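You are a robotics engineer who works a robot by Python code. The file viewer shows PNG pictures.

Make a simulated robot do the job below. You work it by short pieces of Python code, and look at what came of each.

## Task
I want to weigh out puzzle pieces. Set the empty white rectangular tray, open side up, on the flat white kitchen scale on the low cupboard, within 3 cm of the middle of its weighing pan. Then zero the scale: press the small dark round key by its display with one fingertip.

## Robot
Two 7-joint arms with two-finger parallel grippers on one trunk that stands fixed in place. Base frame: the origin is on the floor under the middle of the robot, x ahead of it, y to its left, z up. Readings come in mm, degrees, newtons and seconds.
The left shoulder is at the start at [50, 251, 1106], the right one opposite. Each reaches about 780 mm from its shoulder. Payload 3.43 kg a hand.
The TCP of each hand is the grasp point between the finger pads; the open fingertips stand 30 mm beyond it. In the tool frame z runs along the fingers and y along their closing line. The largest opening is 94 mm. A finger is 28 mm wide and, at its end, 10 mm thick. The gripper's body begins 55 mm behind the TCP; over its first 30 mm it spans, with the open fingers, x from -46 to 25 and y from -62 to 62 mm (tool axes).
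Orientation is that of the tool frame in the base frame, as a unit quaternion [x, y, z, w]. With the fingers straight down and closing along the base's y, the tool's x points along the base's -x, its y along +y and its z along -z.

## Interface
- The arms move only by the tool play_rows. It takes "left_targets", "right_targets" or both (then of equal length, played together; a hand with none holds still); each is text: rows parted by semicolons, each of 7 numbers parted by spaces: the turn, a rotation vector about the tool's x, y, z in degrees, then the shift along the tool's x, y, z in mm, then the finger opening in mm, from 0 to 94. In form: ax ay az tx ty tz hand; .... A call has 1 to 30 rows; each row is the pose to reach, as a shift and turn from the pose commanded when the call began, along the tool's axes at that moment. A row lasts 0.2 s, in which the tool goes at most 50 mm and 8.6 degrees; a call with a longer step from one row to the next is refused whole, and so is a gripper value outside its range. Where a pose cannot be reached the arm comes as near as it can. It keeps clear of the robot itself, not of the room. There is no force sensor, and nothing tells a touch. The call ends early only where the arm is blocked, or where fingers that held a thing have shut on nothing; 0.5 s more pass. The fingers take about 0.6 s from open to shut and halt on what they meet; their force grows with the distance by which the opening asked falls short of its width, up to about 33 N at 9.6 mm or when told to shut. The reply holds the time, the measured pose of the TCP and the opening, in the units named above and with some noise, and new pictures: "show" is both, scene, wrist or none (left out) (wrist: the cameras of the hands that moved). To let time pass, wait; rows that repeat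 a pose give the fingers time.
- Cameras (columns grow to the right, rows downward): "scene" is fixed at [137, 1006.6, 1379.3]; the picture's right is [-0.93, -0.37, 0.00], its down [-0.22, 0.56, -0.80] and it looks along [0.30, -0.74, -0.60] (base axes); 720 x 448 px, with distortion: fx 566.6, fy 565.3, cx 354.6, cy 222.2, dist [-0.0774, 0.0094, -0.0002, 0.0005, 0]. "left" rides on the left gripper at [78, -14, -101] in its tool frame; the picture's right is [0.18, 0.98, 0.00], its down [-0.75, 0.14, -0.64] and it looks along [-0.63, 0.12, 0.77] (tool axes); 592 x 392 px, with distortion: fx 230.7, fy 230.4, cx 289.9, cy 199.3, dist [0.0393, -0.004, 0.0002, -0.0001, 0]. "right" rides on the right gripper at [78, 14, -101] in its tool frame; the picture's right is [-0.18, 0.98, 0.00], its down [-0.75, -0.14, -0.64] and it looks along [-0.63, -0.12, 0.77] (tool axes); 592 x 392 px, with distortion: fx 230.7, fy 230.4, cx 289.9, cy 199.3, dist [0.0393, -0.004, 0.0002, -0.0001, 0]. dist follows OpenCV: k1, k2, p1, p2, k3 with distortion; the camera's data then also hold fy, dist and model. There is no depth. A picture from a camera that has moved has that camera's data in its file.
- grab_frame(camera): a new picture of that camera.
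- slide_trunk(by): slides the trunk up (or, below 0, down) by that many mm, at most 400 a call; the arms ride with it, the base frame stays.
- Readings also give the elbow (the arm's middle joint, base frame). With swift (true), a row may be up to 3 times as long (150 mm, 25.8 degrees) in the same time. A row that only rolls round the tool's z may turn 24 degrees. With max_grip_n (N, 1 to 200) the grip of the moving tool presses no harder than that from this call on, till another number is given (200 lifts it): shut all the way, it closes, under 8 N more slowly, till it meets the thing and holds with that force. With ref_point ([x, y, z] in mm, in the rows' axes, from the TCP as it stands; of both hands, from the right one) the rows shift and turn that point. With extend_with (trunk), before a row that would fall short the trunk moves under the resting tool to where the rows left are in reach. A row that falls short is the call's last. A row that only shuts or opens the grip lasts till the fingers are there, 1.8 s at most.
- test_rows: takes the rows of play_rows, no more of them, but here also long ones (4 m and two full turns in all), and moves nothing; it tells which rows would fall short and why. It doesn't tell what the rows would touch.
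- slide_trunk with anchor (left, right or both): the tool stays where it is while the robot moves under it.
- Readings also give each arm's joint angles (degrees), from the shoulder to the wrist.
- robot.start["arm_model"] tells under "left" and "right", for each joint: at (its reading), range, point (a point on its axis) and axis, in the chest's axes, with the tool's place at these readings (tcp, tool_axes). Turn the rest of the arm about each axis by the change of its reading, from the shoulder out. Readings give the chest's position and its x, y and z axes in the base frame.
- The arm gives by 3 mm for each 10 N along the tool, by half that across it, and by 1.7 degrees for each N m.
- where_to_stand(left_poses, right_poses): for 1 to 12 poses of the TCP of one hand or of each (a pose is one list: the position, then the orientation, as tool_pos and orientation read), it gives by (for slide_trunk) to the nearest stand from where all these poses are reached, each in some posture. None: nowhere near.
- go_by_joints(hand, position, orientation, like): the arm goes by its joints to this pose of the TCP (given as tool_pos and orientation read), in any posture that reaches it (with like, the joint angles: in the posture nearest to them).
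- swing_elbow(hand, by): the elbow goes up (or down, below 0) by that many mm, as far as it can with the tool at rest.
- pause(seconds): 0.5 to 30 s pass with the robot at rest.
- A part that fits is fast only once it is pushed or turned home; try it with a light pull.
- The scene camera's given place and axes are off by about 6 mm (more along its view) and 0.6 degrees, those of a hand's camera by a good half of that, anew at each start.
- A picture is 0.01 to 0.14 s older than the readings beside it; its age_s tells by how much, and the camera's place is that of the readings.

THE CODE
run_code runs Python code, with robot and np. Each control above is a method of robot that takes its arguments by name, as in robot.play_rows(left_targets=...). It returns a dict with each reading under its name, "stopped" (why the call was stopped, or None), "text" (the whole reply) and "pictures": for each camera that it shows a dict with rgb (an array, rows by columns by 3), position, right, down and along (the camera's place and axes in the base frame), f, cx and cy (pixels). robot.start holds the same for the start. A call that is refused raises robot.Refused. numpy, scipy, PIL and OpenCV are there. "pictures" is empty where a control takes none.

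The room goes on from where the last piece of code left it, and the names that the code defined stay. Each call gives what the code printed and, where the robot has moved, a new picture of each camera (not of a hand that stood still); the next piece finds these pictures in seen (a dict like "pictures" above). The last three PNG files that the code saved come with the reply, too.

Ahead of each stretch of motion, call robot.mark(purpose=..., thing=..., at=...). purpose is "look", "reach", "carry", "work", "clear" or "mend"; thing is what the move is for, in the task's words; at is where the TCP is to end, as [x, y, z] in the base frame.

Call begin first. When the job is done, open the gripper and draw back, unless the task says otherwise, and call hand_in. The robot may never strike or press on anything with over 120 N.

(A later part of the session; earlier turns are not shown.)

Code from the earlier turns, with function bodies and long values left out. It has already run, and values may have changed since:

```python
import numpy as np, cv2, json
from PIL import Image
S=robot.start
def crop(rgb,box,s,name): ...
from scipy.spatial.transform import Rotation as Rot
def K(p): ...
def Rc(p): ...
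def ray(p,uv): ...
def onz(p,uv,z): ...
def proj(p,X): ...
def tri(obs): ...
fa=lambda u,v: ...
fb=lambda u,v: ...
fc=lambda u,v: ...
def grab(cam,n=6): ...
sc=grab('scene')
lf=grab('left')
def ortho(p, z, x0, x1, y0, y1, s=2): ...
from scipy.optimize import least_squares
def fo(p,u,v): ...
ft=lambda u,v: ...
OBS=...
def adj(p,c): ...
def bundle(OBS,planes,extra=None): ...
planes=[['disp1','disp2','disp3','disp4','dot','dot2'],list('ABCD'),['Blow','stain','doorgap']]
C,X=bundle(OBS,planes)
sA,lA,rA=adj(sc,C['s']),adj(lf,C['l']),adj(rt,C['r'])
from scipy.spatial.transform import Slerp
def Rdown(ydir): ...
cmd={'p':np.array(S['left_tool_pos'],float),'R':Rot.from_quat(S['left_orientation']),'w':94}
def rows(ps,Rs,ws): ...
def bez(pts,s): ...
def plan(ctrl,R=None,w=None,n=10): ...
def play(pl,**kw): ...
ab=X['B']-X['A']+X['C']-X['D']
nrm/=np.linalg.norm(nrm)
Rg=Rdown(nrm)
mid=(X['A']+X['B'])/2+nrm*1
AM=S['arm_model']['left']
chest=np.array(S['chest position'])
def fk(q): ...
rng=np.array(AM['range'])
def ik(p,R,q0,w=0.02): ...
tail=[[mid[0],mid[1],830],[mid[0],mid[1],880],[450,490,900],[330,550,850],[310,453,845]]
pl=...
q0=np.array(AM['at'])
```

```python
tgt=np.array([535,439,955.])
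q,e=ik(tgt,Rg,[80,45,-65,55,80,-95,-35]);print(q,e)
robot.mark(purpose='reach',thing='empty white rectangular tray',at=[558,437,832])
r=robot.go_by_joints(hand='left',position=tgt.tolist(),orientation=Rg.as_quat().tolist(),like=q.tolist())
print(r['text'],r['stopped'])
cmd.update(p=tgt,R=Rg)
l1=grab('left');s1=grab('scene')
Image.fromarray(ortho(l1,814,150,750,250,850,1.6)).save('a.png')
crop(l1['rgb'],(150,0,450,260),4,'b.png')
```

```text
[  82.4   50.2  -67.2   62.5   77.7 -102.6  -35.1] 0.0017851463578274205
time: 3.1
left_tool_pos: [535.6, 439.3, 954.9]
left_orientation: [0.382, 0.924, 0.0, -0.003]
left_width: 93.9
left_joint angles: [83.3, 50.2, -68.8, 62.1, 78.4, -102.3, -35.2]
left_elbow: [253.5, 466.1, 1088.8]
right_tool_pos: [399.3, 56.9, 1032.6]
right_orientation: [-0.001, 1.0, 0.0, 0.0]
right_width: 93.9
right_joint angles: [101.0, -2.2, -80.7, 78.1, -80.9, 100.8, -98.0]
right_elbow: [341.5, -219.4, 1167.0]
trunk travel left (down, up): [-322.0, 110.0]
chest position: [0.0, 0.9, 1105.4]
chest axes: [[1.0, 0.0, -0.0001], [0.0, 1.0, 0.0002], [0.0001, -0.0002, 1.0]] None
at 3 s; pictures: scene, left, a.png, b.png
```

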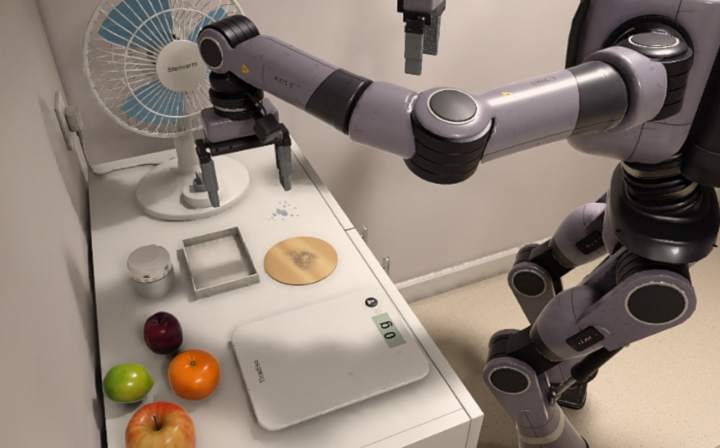

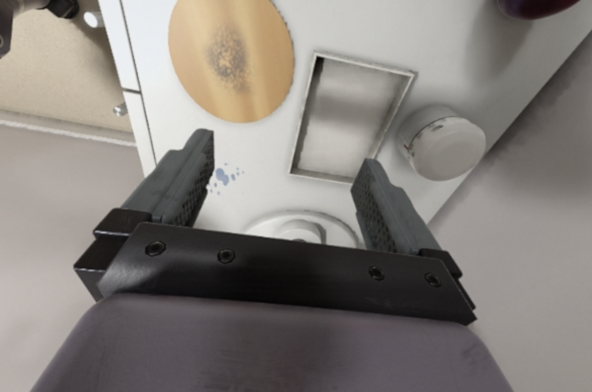

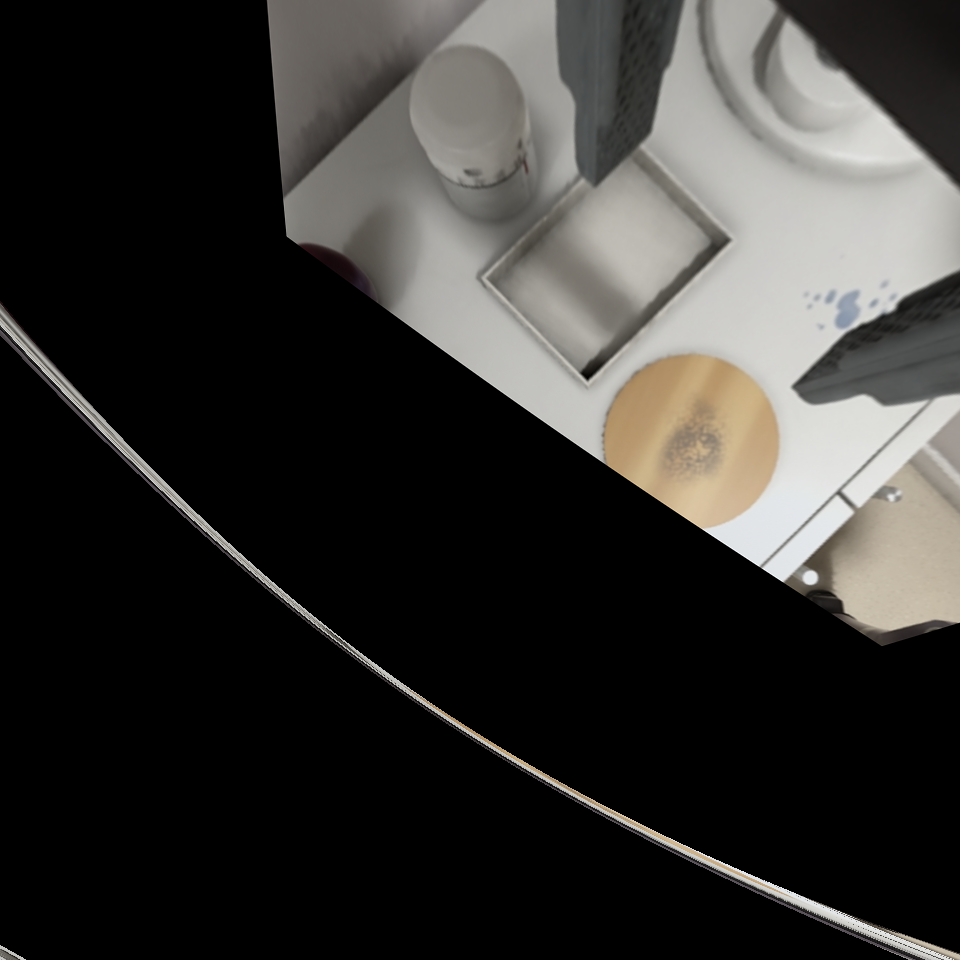

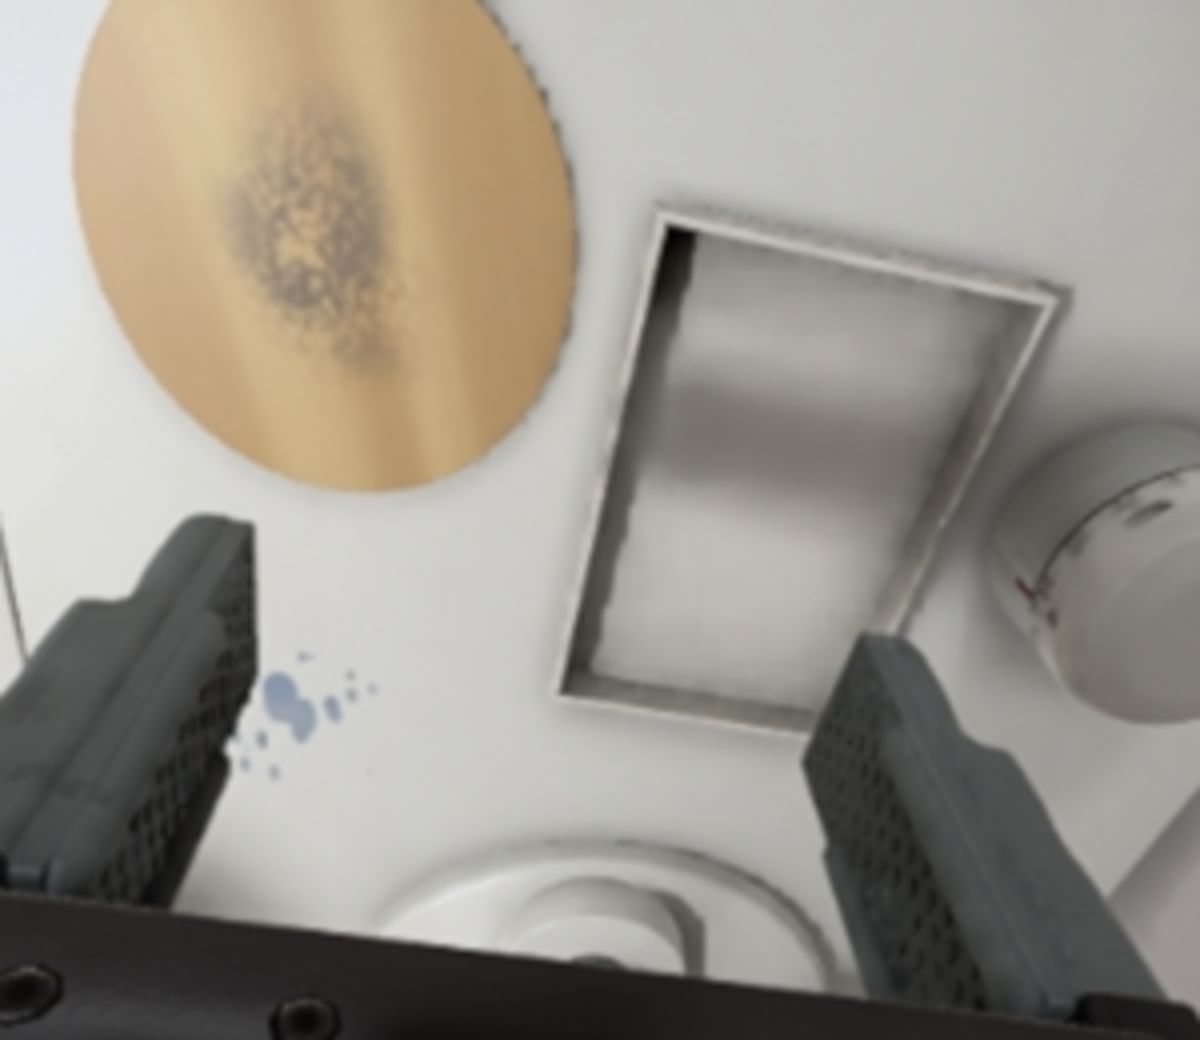

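```python
f1=lambda u,v:(150+(u+.5)/4-.5,(v+.5)/4-.5)
OBS['A'].append(('l',l1,f1(552,699)));OBS['B'].append(('l',l1,f1(657,210)));OBS['C'].append(('l',l1,f1(1060,297)))
OBS['stain'].append(('l',l1,fo(l1,849,308)));OBS['doorgap'].append(('l',l1,fo(l1,839,492)));OBS['coaster'].append(('l',l1,fo(l1,700,448)))
C,X=bundle(OBS,planes)
def pose(r): return np.array(r['left_tool_pos']),Rot.from_quat(r['left_orientation'])
p1,R1=pose(r)
for cam in (l1,adj(l1,C['l'])):
  print('cam in tool',R1.inv().apply(cam['position']-p1))
  for uv in (f1(252,523),f1(862,632),f1(804,763),f1(259,668)):
    o,d=ray(cam,uv);o=R1.inv().apply(o-p1);d=R1.inv().apply(d)
    print(o+d*(30-o[2])/d[2])
im=Image.fromarray(s1['rgb']).crop((185,120,305,220)).resize((1200,1000),Image.BICUBIC);a=np.array(im)
for sx in (-1,1):
  for y in (-57,-47,47,57):
    u,v=proj(adj(s1,C['s']),p1+R1.apply([14*sx,y,30]))[0];cv2.circle(a,(int((u+.5-185)*10),int((v+.5-120)*10)),4,(255,0,0),-1)
Image.fromarray(a).save('a.png')
```

```text
cost 35.95314569942188 111
s [-3.65, -0.06, 9.47, 0.39, -0.41, -0.01]
l [1.34, 0.48, 0.78, -0.14, 0.03, -0.44]
r [1.81, 0.2, -0.7, 0.12, 0.03, 0.18]
key [335.2 476.9 820.5] [1.1 1.5 2.5]
disp1 [309.4 486.7 819.6] [1.1 1.5 2.4]
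disp2 [325.  501.9 819.7] [1.1 1.5 2.4]
disp3 [283.9 544.  819.7] [1.3 1.7 2.4]
disp4 [268.5 528.1 819.6] [1.3 1.6 2.4]
dot [315.5 599.7 819.4] [1.3 1.9 2.4]
dot2 [272.  545.4 819.6] [1.3 1.7 2.4]
A [600.8 392.2 817.8] [1.3 1.1 2.4]
B [509.6 482.4 818. ] [1.1 1.4 2.4]
C [575.2 548.5 818. ] [1.4 1.8 2.4]
D [664.5 457.2 817.9] [1.6 1.5 2.4]
Blow [511.2 481.7 800.3] [1.3 1.5 2.4]
coaster [471.8 409.6 805.8] [0.9 1.1 2.4]
stain [564.1 310.8 800.6] [1.1 1.  2.4]
doorgap [443.1 314.  799.7] [0.8 0.9 2.4]
cam in tool [  77.7  -14.8 -100.4]
[ 13.8 -49.2  30. ]
[12.8 45.9 30. ]
[-14.  46.  30.]
[-11.4 -48.9  30. ]
cam in tool [  77.   -13.4 -100.1]
[ 12.5 -47.9  30. ]
[12.4 47.  30. ]
[-14.5  47.4  30. ]
[-12.7 -47.5  30. ]
at 3 s; pictures: a.png
```

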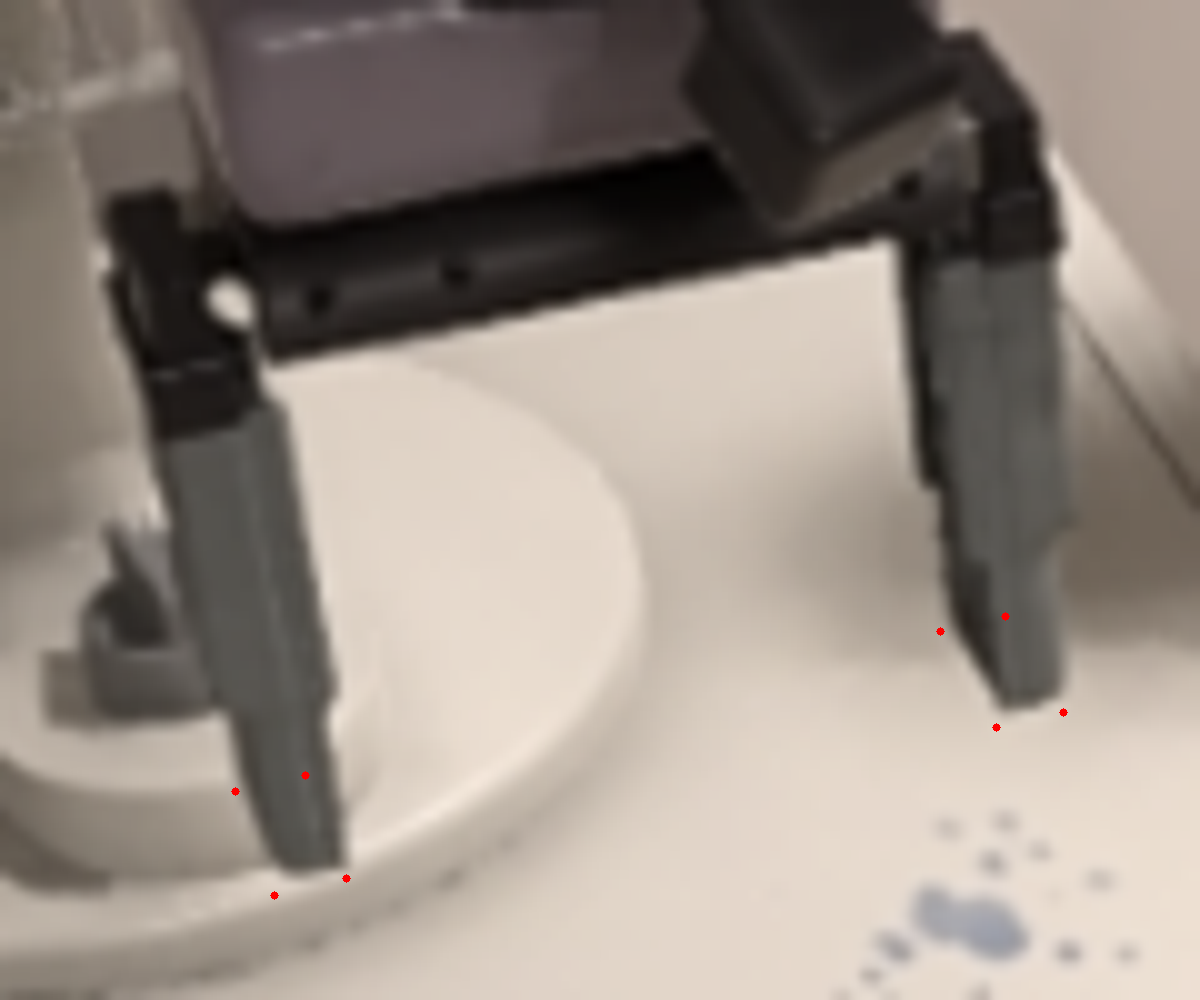

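```python
ab=X['B']-X['A']+X['C']-X['D'];nrm=np.array([ab[1],-ab[0],0]);nrm/=np.linalg.norm(nrm)
Rg=Rdown(nrm);mid=(X['A']+X['B'])/2+nrm*1;print(nrm.tolist(),mid)
pl=plan([[mid[0],mid[1],920],[mid[0],mid[1],868]],Rg,30,6)
t=robot.test_rows(left_targets=rows(pl[0]+tail,pl[1]+[Rg]*5,pl[2]+[30]*5))['text'];print(t)
if 'short' not in t or 'no row' in t.lower():
    r2=play(pl);l2=grab('left');s2=grab('scene')
    crop(l2['rgb'],(200,0,500,260),4,'a.png');crop(s2['rgb'],(165,190,285,305),9,'b.png')
```

```text
[0.7091118723546702, 0.7050959881361217, 0.0] [555.9 438.  817.9]
every row is in reach
time: 4.8
left_tool_pos: [555.3, 436.8, 868.7]
left_orientation: [0.384, 0.923, 0.001, -0.002]
left_width: 30.0
left_joint angles: [75.1, 45.0, -69.3, 53.3, 75.5, -91.7, -38.9]
left_elbow: [268.8, 448.1, 1057.9]
right_tool_pos: [399.2, 56.9, 1032.6]
right_orientation: [0.0, 1.0, 0.0, 0.0]
right_width: 93.9
right_joint angles: [101.0, -2.2, -80.7, 78.1, -80.9, 100.8, -98.0]
right_elbow: [341.5, -219.4, 1167.0]
left joints allow a turn about the tool's z of: [130.0, -210.0]
trunk travel left (down, up): [-322.0, 110.0]
chest position: [-0.1, 1.0, 1105.4]
chest axes: [[1.0, 0.0, 0.0001], [0.0, 1.0, 0.0], [-0.0001, 0.0, 1.0]]
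stopped None cmd [555.9 438.  868. ] [0.384, 0.9233, 0.0, 0.0]
at 5 s; pictures: scene, left, a.png, b.png
```

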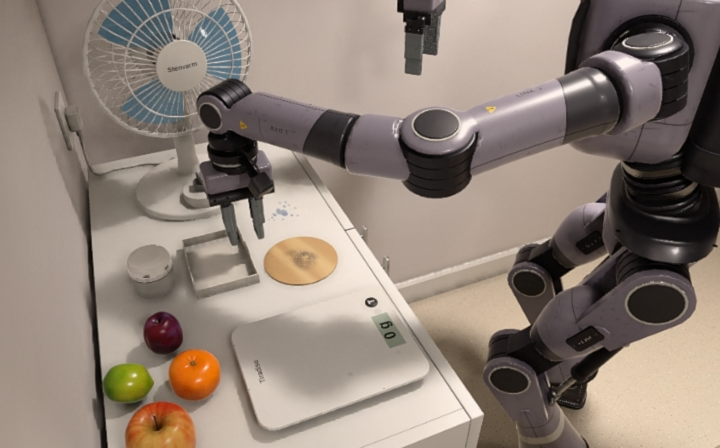

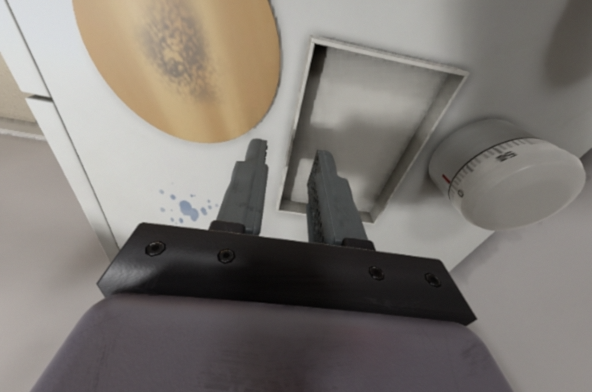

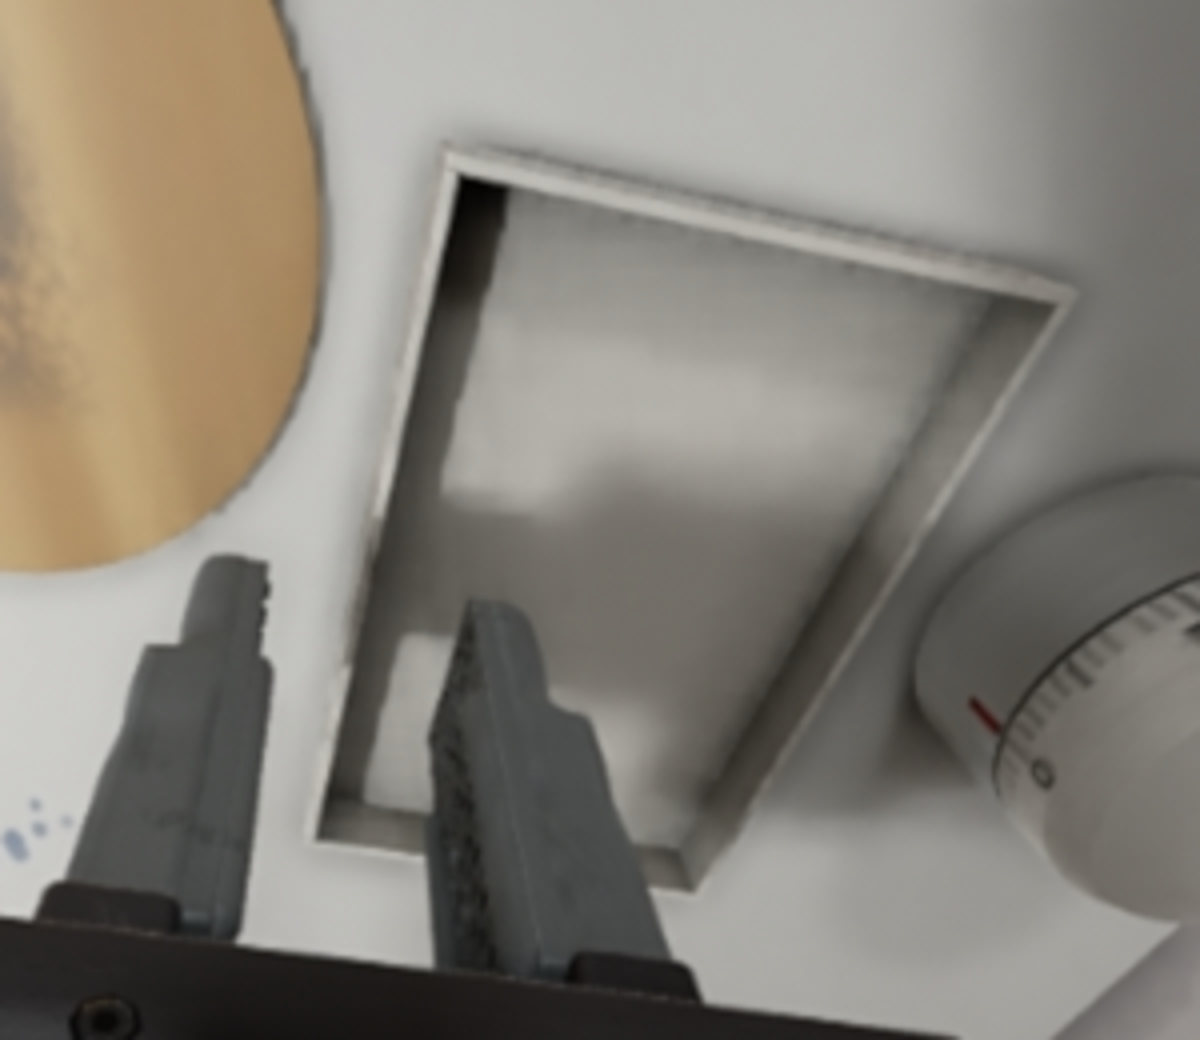

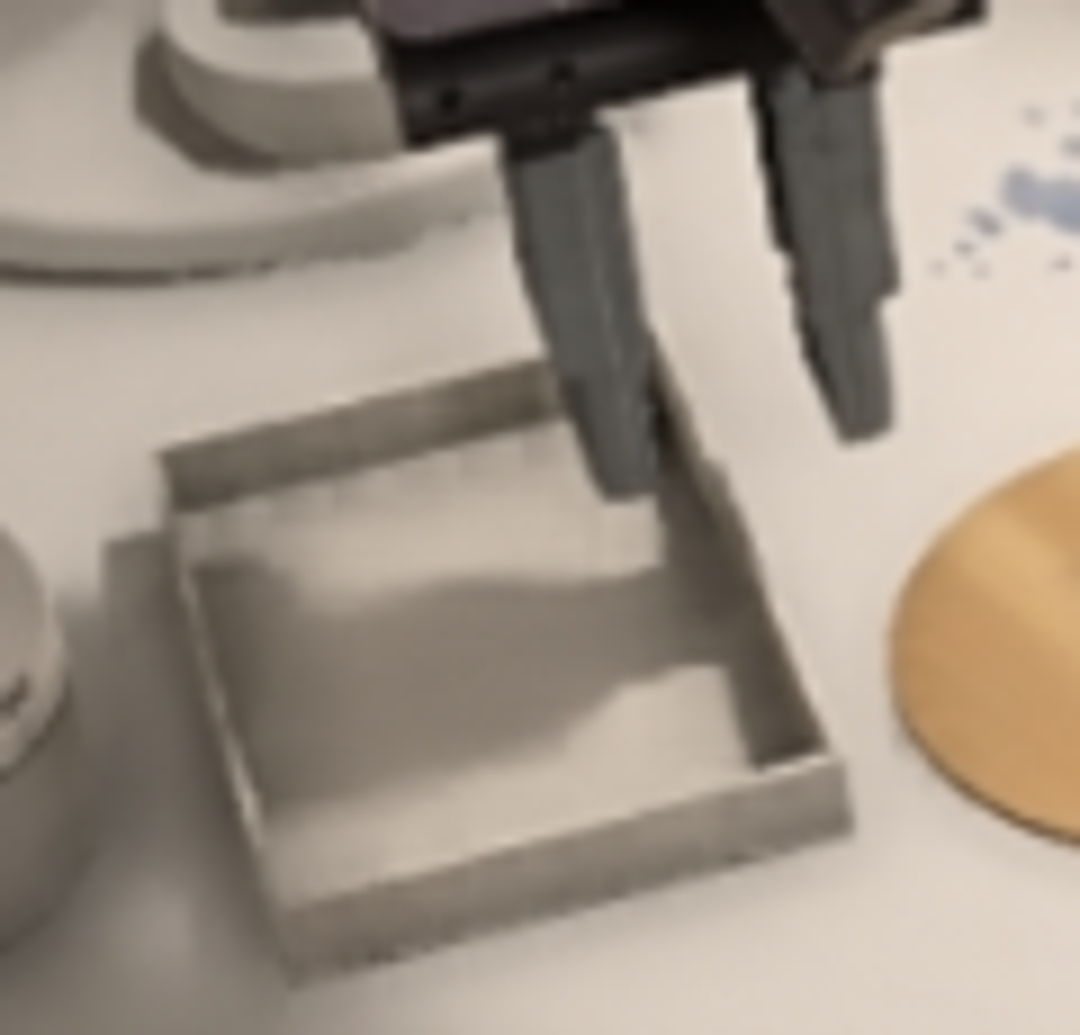

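```python
f2=lambda u,v:(200+(u+.5)/4-.5,(v+.5)/4-.5)
OBS['A'].append(('l',l2,f2(304,846)));OBS['B'].append(('l',l2,f2(443,154)));OBS['C'].append(('l',l2,f2(1077,294)));OBS['D'].append(('l',l2,f2(697,897)))
OBS['doorgap'].append(('l',l2,(52,99)));OBS['stain'].append(('l',l2,(189.5,210)))
p2,R2=pose(r2)
g1=lambda u,v:(185+(u+.5)/10-.5,120+(v+.5)/10-.5);g2=lambda u,v:(165+(u+.5)/9-.5,190+(v+.5)/9-.5)
FT=[('l',l1,p1,R1,[13,-47,30],f1(252,523)),('l',l1,p1,R1,[13,47,30],f1(862,632)),('l',l1,p1,R1,[-13.5,47,30],f1(804,763)),
('l',l2,p2,R2,[13,-15,30],f2(268,564)),('l',l2,p2,R2,[13,15,30],f2(469,600)),('l',l2,p2,R2,[-13.5,15,30],f2(429,735)),
('s',s1,p1,R1,[13,47,30],g1(347,868)),('s',s1,p1,R1,[13,-47,30],g1(1003,712)),('s',s2,p2,R2,[13,15,30],g2(660,495)),('s',s2,p2,R2,[13,-15,30],g2(840,446))]
def extra(C,X):
    r=[]
    for c,p,pp,RR,t,uv in FT: r+=list((proj(adj(p,C[c]),pp+RR.apply(t))[0]-uv)/(1.0 if c=='l' else .7))
    return r
C,X=bundle(OBS,planes,extra);print(np.array(extra(C,X)))
for n in 'ABCD': print(n,R2.inv().apply(X[n]-p2),R2.inv().apply(onz(adj(l2,C['l']),OBS[n][-1][2],X[n][2])-p2),tri([(adj(p,C['l']),uv) for c,p,uv in OBS[n] if c=='l']))
```

```text
cost 76.3302391623251 143
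s [-2.37, -1.61, 4.96, 0.14, -0.49, 0.13]
l [-0.26, 0.62, 0.47, 0.0, 0.37, -0.23]
r [-0.48, -0.55, -1.41, 0.05, 0.06, 0.12]
key [334.7 477.9 817.9] [0.7 0.7 1.4]
disp1 [308.6 487.8 817.3] [0.6 0.7 1.2]
disp2 [324.3 503.1 817.3] [0.7 0.7 1.2]
disp3 [283.  545.5 817.4] [0.7 0.8 1.2]
disp4 [267.4 529.5 817.3] [0.7 0.8 1.2]
dot [314.8 601.7 817.2] [0.8 0.8 1.2]
dot2 [271.  546.9 817.3] [0.7 0.8 1.2]
A [601.4 392.5 815.9] [0.6 0.5 0.8]
B [509.6 483.3 816. ] [0.5 0.4 0.8]
C [576.2 550.1 816.1] [0.6 0.6 0.8]
D [666.2 458.9 815.8] [0.8 0.6 0.8]
Blow [512.4 482.4 796.7] [1.  0.9 1. ]
coaster [471.4 409.9 803.6] [0.5 0.5 1. ]
stain [565.2 310.9 796.9] [0.6 0.8 1. ]
doorgap [443.  314.5 795.9] [0.5 0.6 0.9]
[ 2.7  0.2  1.  -0.6  0.5 -1.  -0.   0.5 -2.1  0.1 -2.1  0.3  0.4 -0.5
 -1.1  0.1  1.2 -1.1  0.1 -0.2]
A [-64.1   1.4  52.6] [-64.1   1.4  52.6] (array([601.3, 392.3, 814.2]), [2.3, 1.3, 1.1])
B [64.9  0.4 53. ] [65.   0.4 53. ] (array([509.2, 483.2, 817.6]), [0.3, 0.6, 0.3])
C [65.4 94.7 52.9] [65.4 94.9 52.9] (array([578.7, 551.4, 810.1]), [1.9, 0.4, 1.5])
D [-62.7  94.2  52.6] [-62.8  94.8  52.6] (array([670.4, 458.8, 811.7]), [0.7, 0.7])
at 5 s; pictures: none, as the robot has not moved
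```

```python
mid=(X['A']+X['B'])/2+nrm*1.0;print(mid)
g=np.array([mid[0]+.3,mid[1]+.5,833.2])
pl=plan([g],Rg,20,4)
pl=(pl[0]+[g],pl[1]+[Rg],pl[2]+[0])
robot.mark(purpose='reach',thing='empty white rectangular tray',at=g.tolist())
r3=play(pl);l3=grab('left');s3=grab('scene')
crop(l3['rgb'],(220,0,540,260),4,'a.png');crop(s3['rgb'],(165,190,285,305),9,'b.png')
```

```text
[556.2 438.6 815.9]
time: 6.7
left_tool_pos: [555.6, 439.6, 834.4]
left_orientation: [0.384, 0.923, -0.001, -0.001]
left_width: 0.9
left_joint angles: [72.7, 44.1, -72.0, 50.7, 76.8, -86.8, -40.1]
left_elbow: [270.9, 442.7, 1046.0]
right_tool_pos: [399.2, 57.0, 1032.6]
right_orientation: [0.0, 1.0, 0.0, 0.0]
right_width: 93.9
right_joint angles: [101.0, -2.2, -80.7, 78.1, -81.0, 100.8, -98.0]
right_elbow: [341.5, -219.4, 1167.0]
left joints allow a turn about the tool's z of: [130.0, -210.0]
trunk travel left (down, up): [-322.0, 110.0]
chest position: [-0.1, 1.0, 1105.5]
chest axes: [[1.0, 0.0, 0.0], [0.0, 1.0, 0.0], [0.0, 0.0, 1.0]]
stopped None cmd [556.5 439.1 833.2] [0.384, 0.9233, 0.0, 0.0]
at 7 s; pictures: scene, left, a.png, b.png
```

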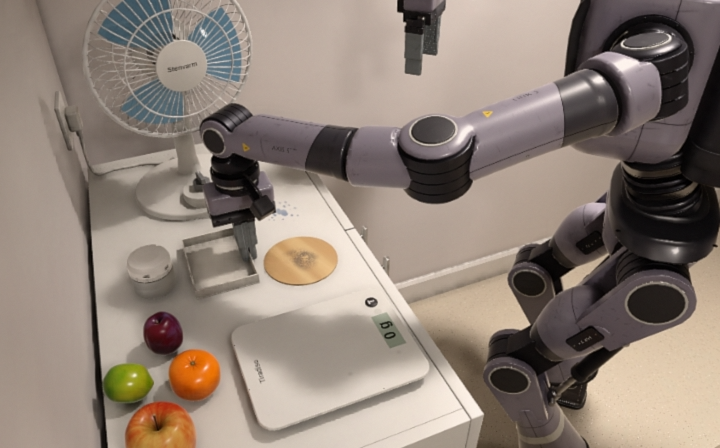

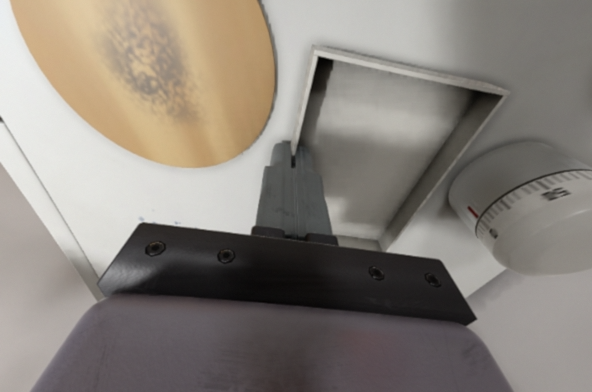

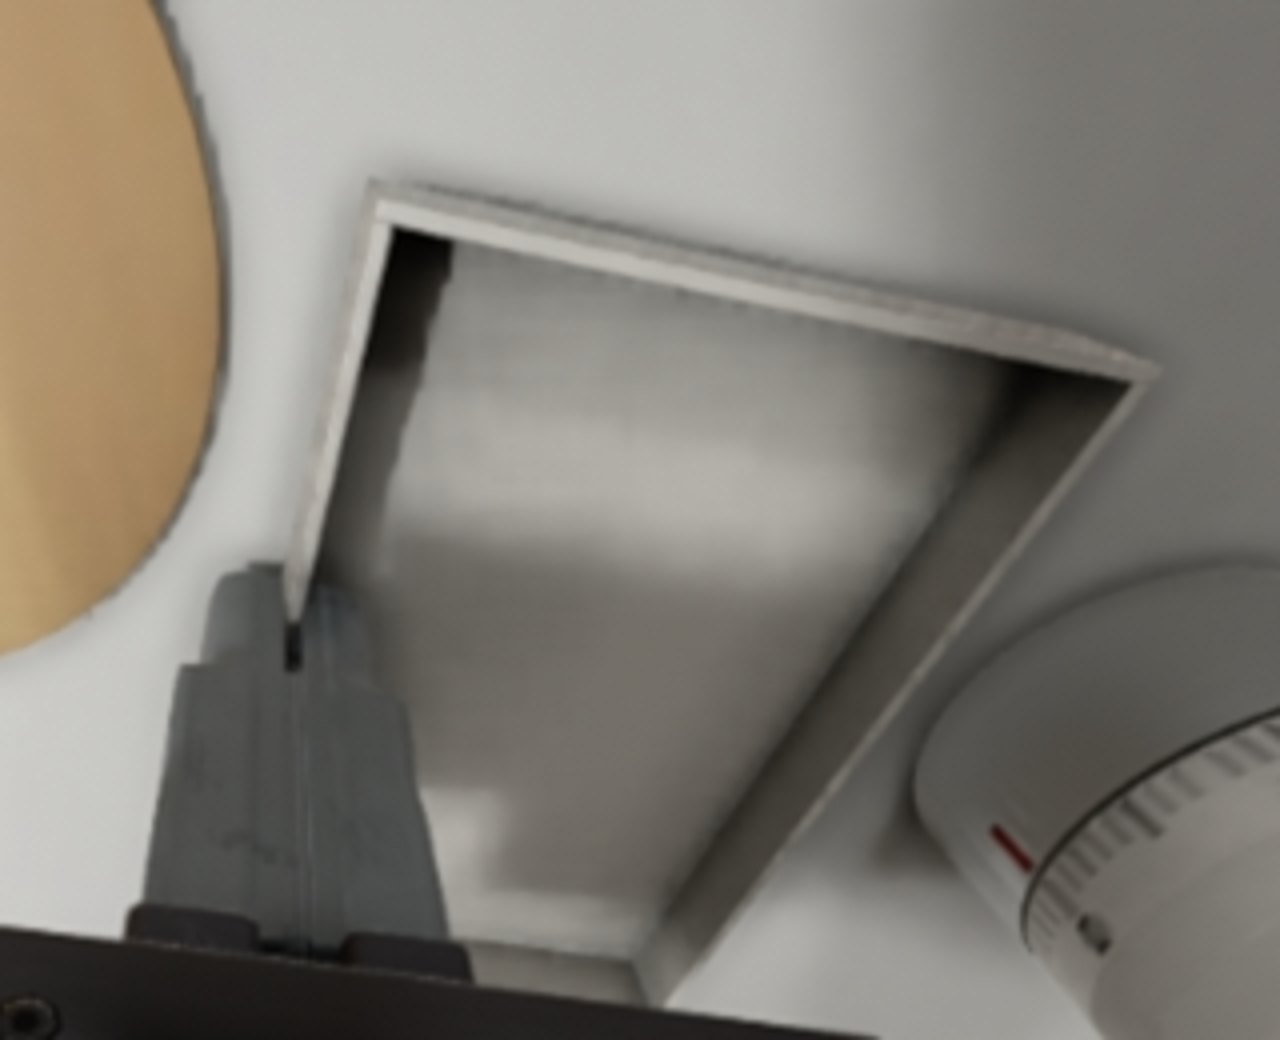

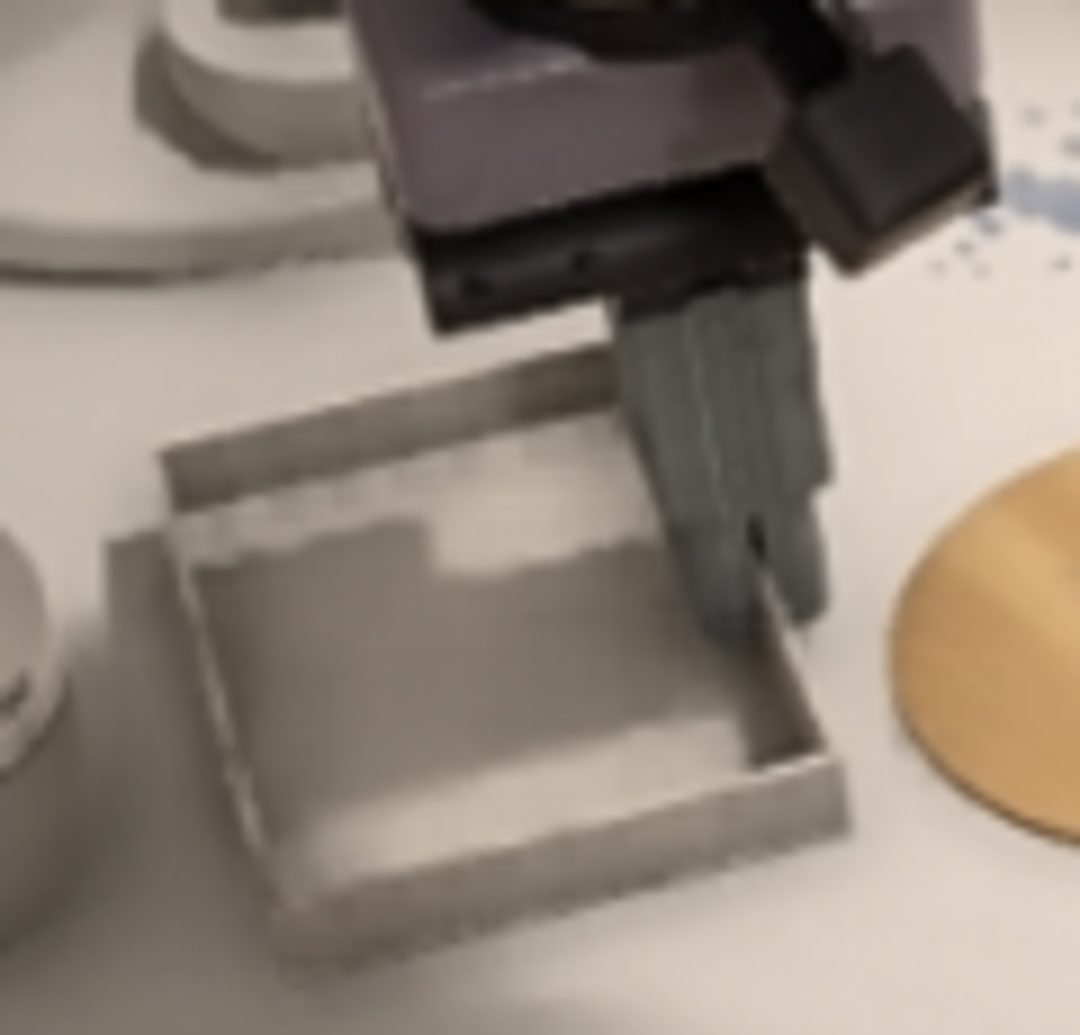

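```python
def ortho2(p,z,c,e1,half,s):
    # up = e1, left = e2
    e1=np.array([e1[0],e1[1],0.]);e2=np.array([-e1[1],e1[0],0.])
    a=np.arange(half,-half,-1/s);A,B=np.meshgrid(a,a,indexing='ij')
    Pw=np.array([c[0],c[1],z])+A.reshape(-1,1)*e1+B.reshape(-1,1)*e2
    uv=proj(p,Pw).reshape(*A.shape,2).astype(np.float32)
    cc=(Pw-p['position'])@Rc(p);bad=(np.hypot(cc[:,0],cc[:,1])>2*cc[:,2]).reshape(A.shape);uv[bad]=-10
    return cv2.remap(p['rgb'],uv[...,0],uv[...,1],cv2.INTER_CUBIC)
def enh(a,lo=140,hi=235): return np.clip((a.astype(float)-lo)/(hi-lo)*255,0,255).astype(np.uint8)
c0=np.array([356,575.])
for nm,p in (('a',adj(sc,C['s'])),('b',adj(lf,C['l']))):
    a=enh(ortho2(p,817.3,c0,nrm,150,3));cv2.drawMarker(a,(450,450),(255,0,0));Image.fromarray(a).save(nm+'.png')
```

```text
at 7 s; pictures: a.png, b.png
```

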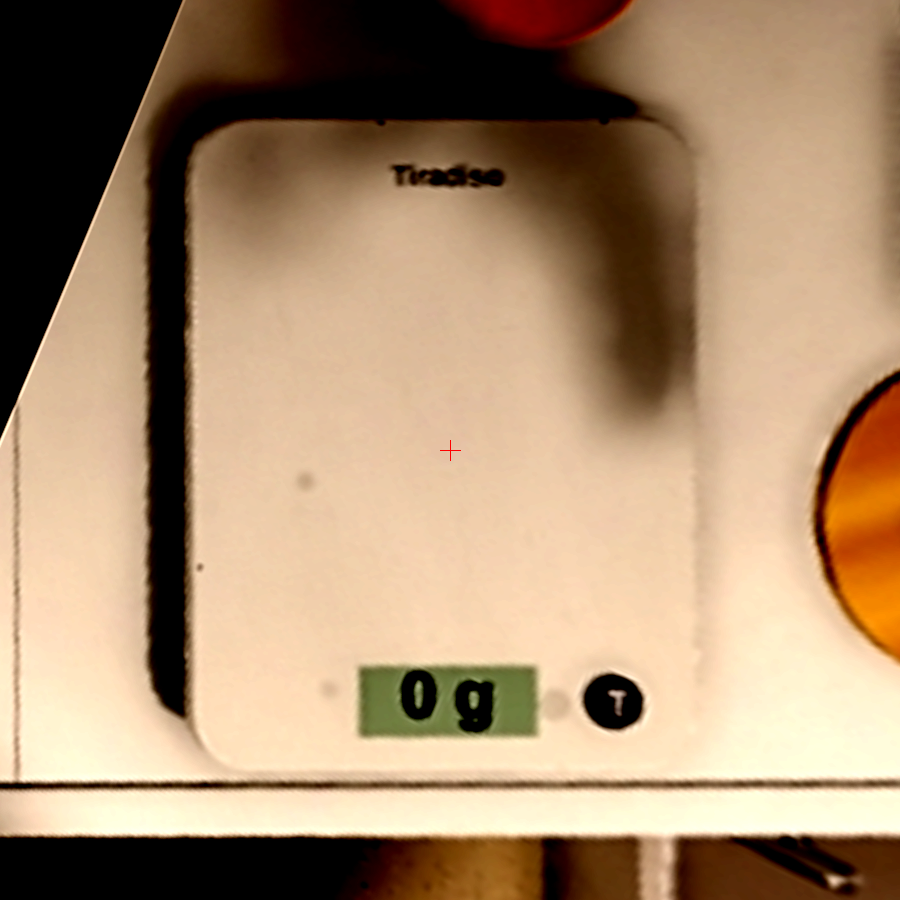

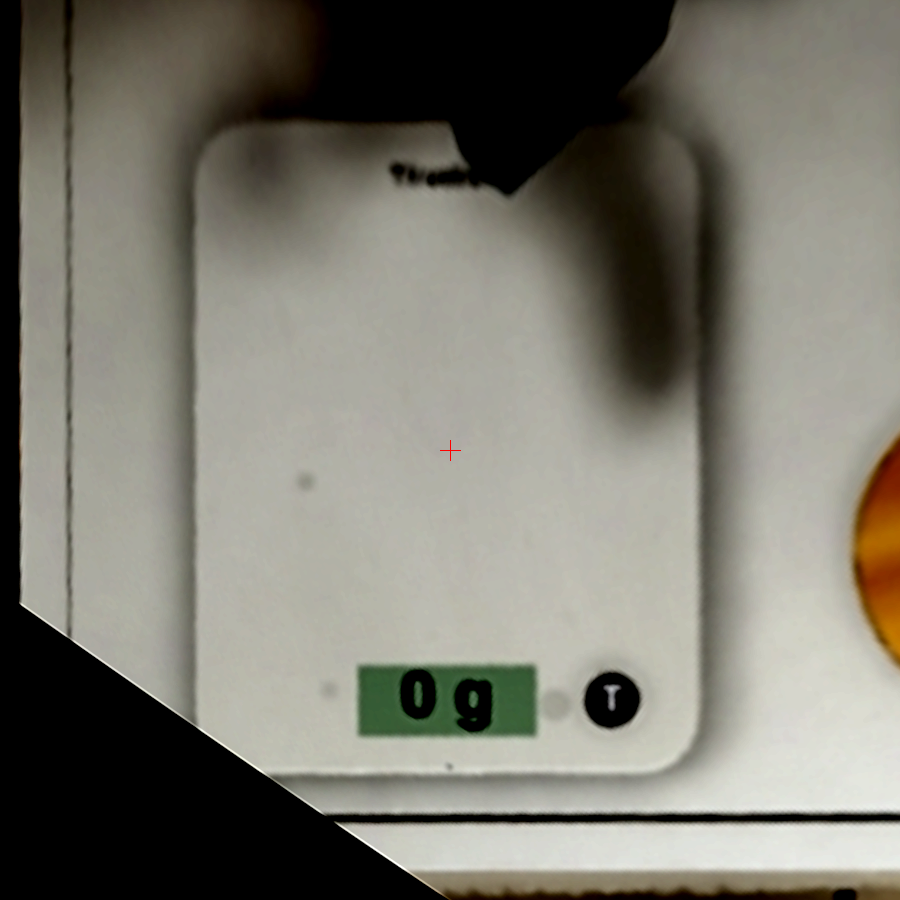

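```python
e2=np.array([-nrm[1],nrm[0],0]);pan=np.array([356.4,576.3,817.3])
place=pan+nrm*(10-46.5);place[2]=854
up=place.copy();up[2]=872
pl=plan([g+[0,0,85],up+[15,-8,40],up],Rg,0,13)
t=robot.test_rows(left_targets=rows(*pl))['text'];print(t,place)
if t.startswith('every'):
    robot.mark(purpose='carry',thing='empty white rectangular tray',at=place.tolist())
    r4=play(pl);l4=grab('left');s4=grab('scene')
    crop(l4['rgb'],(120,0,540,280),3,'a.png');crop(s4['rgb'],(220,260,440,440),5,'b.png')
```

```text
every row is in reach [330.5 550.6 854. ]
time: 9.7
left_tool_pos: [331.7, 551.9, 870.9]
left_orientation: [0.384, 0.923, 0.001, -0.002]
left_width: 0.9
left_joint angles: [59.1, 94.8, -69.8, 98.2, 90.9, -79.4, -41.4]
left_elbow: [48.8, 549.5, 1112.9]
right_tool_pos: [399.2, 57.0, 1032.6]
right_orientation: [-0.001, 1.0, 0.0, 0.0]
right_width: 93.9
right_joint angles: [101.0, -2.2, -80.7, 78.1, -81.0, 100.8, -98.0]
right_elbow: [341.5, -219.4, 1167.0]
left joints allow a turn about the tool's z of: [130.0, -210.0]
trunk travel left (down, up): [-322.0, 110.0]
chest position: [-0.1, 1.0, 1105.5]
chest axes: [[1.0, 0.0, 0.0], [0.0, 1.0, 0.0], [0.0, 0.0, 1.0]]
stopped None cmd [330.5 550.6 872. ] [0.384, 0.9233, 0.0, 0.0]
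at 10 s; pictures: scene, left, a.png, b.png
```

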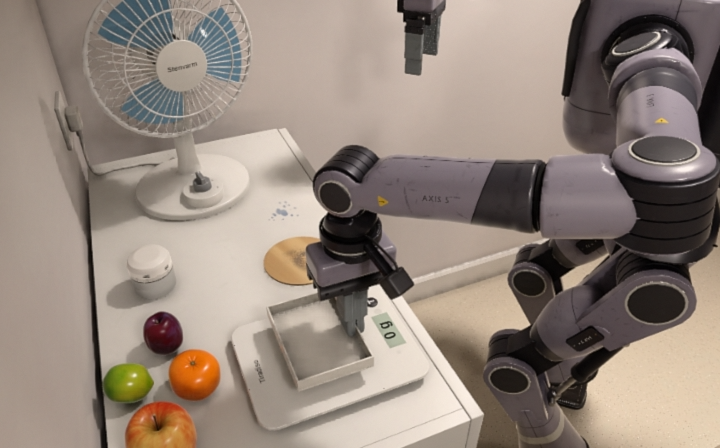

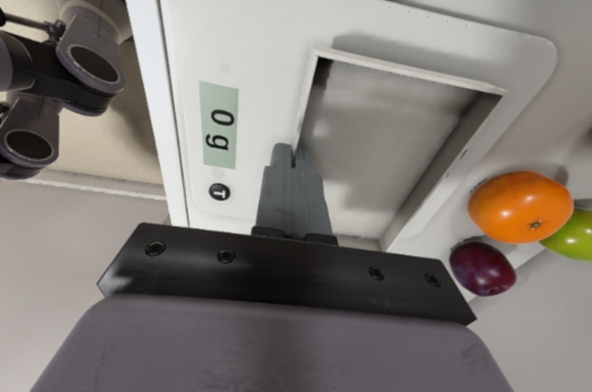

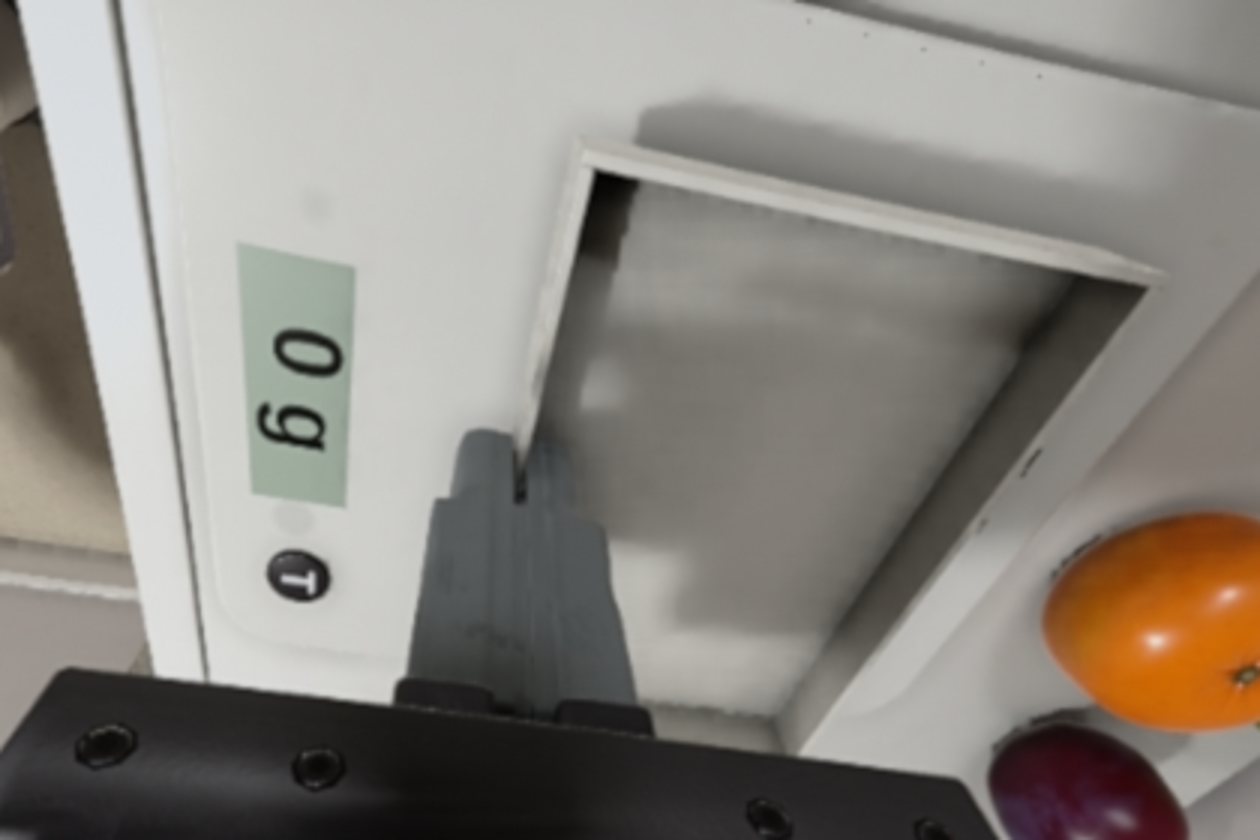

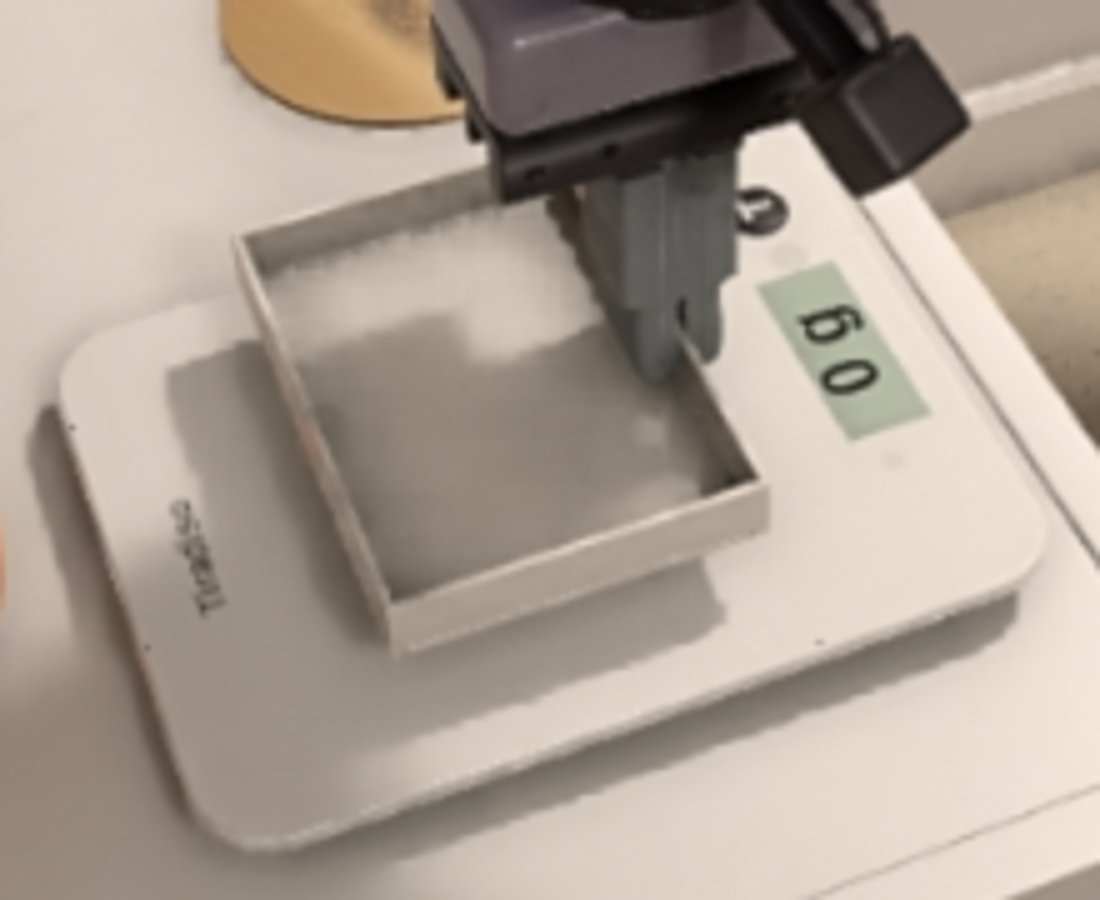

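```python
f4=lambda u,v:(120+(u+.5)/3-.5,(v+.5)/3-.5);g4=lambda u,v:(220+(u+.5)/5-.5,260+(v+.5)/5-.5)
def fo2(p,z,c,half,s,u,v): return tuple(proj(p,np.array([c[0],c[1],z])+(half-v/s)*nrm+(half-u/s)*e2)[0])
sA,lA=adj(sc,C['s']),adj(lf,C['l'])
h=lambda p,u,v:fo2(p,817.3,c0,150,3,u,v)
OBS['disp1']=[('s',sc,h(sA,538,736)),('l',lf,h(lA,537,736)),('l',l4,f4(252,493))]
OBS['disp2']=[('s',sc,h(sA,538,666)),('l',lf,h(lA,537,665)),('l',l4,f4(345,507))]
OBS['disp3']=[('s',sc,h(sA,359,666)),('l',lf,h(lA,358,665)),('l',l4,f4(356,267))]
OBS['disp4']=[('s',sc,h(sA,359,737)),('l',lf,h(lA,358,736)),('l',l4,f4(236,241))]
OBS['dot2']=[('s',sc,h(sA,329,689)),('l',lf,h(lA,329,690)),('l',l4,f4(317,204))]
OBS['dot3']=[('s',sc,h(sA,556,705)),('l',lf,h(lA,556,705)),('l',l4,f4(294,519))]
OBS['key']=[('s',sc,h(sA,617,702)),('l',lf,h(lA,611.5,699)),('l',l4,f4(298,578))]
OBS['B4']=[('s',s4,g4(768,484)),('l',l4,f4(583,150))]
OBS['C4']=[('s',s4,g4(387,610)),('l',l4,f4(1169,277))]
def bundle2(OBS,planes,FT):
    names=list(OBS);X0=np.array([tri([(p,uv) for _,p,uv in OBS[n]])[0] for n in names])
    fr=sorted({id(p) for n in names for c,p,uv in OBS[n] if c=='l'});nf=len(fr)
    def un(x): return {'s':x[:6],'l':x[6:12],'r':x[12:18]},x[18:20],dict(zip(fr,x[20:20+6*nf].reshape(-1,6))),dict(zip(names,x[20+6*nf:].reshape(-1,3)))
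    def res(x):
        C,ft,Fr,X=un(x);r=[];cache={}
        for n in names:
            for c,p,uv in OBS[n]:
                if id(p) not in cache: cache[id(p)]=adj(p,C[c]+Fr.get(id(p),0))
                r+=list((proj(cache[id(p)],X[n])[0]-uv)/(1.2 if n in('coaster','stain','doorgap','Blow') else 0.4))
        r+=list(C['s']/[4,4,7,.4,.4,.4])+list(C['l']/[2,2,2.5,.22,.22,.22])+list(C['r']/[2,2,2.5,.22,.22,.22])+list(ft/[1,.5])
        for f in Fr.values(): r+=list(f/[.4,.4,.4,.12,.12,.12])
        for pl in planes:
            z=np.array([X[n][2] for n in pl]);r+=list((z-z.mean())/0.3)
        for c,p,pp,RR,t,uv in FT:
            t=np.array(t,float);t[:2]+=np.sign(t[:2])*ft
            r+=list((proj(adj(p,C[c]),pp+RR.apply(t))[0]-uv)/(1.0 if c=='l' else .7))
        return np.array(r)
    s=least_squares(res,np.r_[np.zeros(20+6*nf),X0.ravel()],loss='soft_l1',f_scale=2,max_nfev=25)
    C,ft,Fr,X=un(s.x);sd=np.sqrt(np.diag(np.linalg.inv(s.jac.T@s.jac)));Xs=un(sd)[3]
    print('cost',s.cost,len(s.fun),ft)
    for c in C: print(c,np.round(C[c],2).tolist())
    for n in names: print(n,X[n],Xs[n])
    return C,X
planes=[['disp1','disp2','disp3','disp4','dot','dot2','dot3'],list('ABCD'),['Blow','stain']]
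C,X=bundle2(OBS,planes,FT)
sA=adj(sc,C['s'])
for n,uv in (('B4',g4(768,529)),('C4',g4(394,657))):
    hs=np.arange(10,25,.1);e=np.linalg.norm(proj(sA,[X[n]-[0,0,a] for a in hs])-uv,axis=1);print(n,hs[e.argmin()],e.min())
```

```text
cost 33.93276016992106 195 [0.2 0.6]
s [-2.37, 1.22, 3.82, 0.33, -0.44, 0.19]
l [0.71, 0.53, -0.1, -0.05, 0.16, -0.27]
r [0.24, -0.4, -1.3, -0.01, 0.16, -0.0]
key [334.3 478.3 819.3] [0.7 0.8 1.3]
disp1 [308.5 487.2 817.2] [0.7 0.8 1.1]
disp2 [325.1 504.  817.2] [0.7 0.7 1.1]
disp3 [283.2 546.4 817.2] [0.7 0.7 1.2]
disp4 [266.2 529.6 817.2] [0.7 0.7 1.1]
dot [314.4 602.1 817.1] [0.8 0.8 1.1]
dot2 [270.5 547.8 817.1] [0.7 0.7 1.2]
A [600.5 393.1 816.9] [0.8 0.8 0.9]
B [509.3 483.6 816.9] [0.6 0.6 0.9]
C [575.7 550.  816.9] [0.7 0.7 0.9]
D [664.9 459.2 816.9] [1.  0.8 1. ]
Blow [510.8 483.4 799.6] [2.  1.9 1.6]
coaster [471.2 410.6 804.2] [0.9 1.  1.6]
stain [564.  312.2 799.5] [1.2 1.4 1.6]
doorgap [442.5 314.7 795.9] [0.8 1.2 1.4]
dot3 [320.3 490.2 817.2] [0.7 0.8 1.1]
B4 [286.5 595.7 854.1] [0.7 0.7 1.3]
C4 [353.2 661.9 854.5] [0.8 0.8 1.1]
B4 16.299999999999976 0.0830253596978583
C4 17.199999999999974 0.24250602581502717
at 10 s; pictures: none, as the robot has not moved
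```

```python
place[2]=851.8
robot.mark(purpose='carry',thing='empty white rectangular tray',at=place.tolist())
r5=play(plan([place],Rg,0,4));l5=grab('left');s5=grab('scene')
crop(l5['rgb'],(120,0,540,280),3,'a.png');crop(s5['rgb'],(220,260,440,440),5,'b.png')
```

```text
time: 10.8
left_tool_pos: [331.1, 551.1, 851.2]
left_orientation: [0.384, 0.924, 0.001, -0.001]
left_width: 0.9
left_joint angles: [57.2, 94.1, -71.6, 97.7, 90.3, -75.7, -41.2]
left_elbow: [49.5, 549.3, 1113.3]
right_tool_pos: [399.2, 56.9, 1032.6]
right_orientation: [0.0, 1.0, 0.0, 0.0]
right_width: 93.9
right_joint angles: [101.0, -2.2, -80.7, 78.1, -81.0, 100.8, -98.0]
right_elbow: [341.5, -219.4, 1167.0]
left joints allow a turn about the tool's z of: [130.0, -210.0]
trunk travel left (down, up): [-322.0, 110.0]
chest position: [-0.2, 0.9, 1105.5]
chest axes: [[1.0, 0.0, 0.0001], [0.0, 1.0, 0.0001], [-0.0001, -0.0001, 1.0]]
stopped None cmd [330.5 550.6 851.8] [0.384, 0.9233, 0.0, 0.0]
at 11 s; pictures: scene, left, a.png, b.png
```

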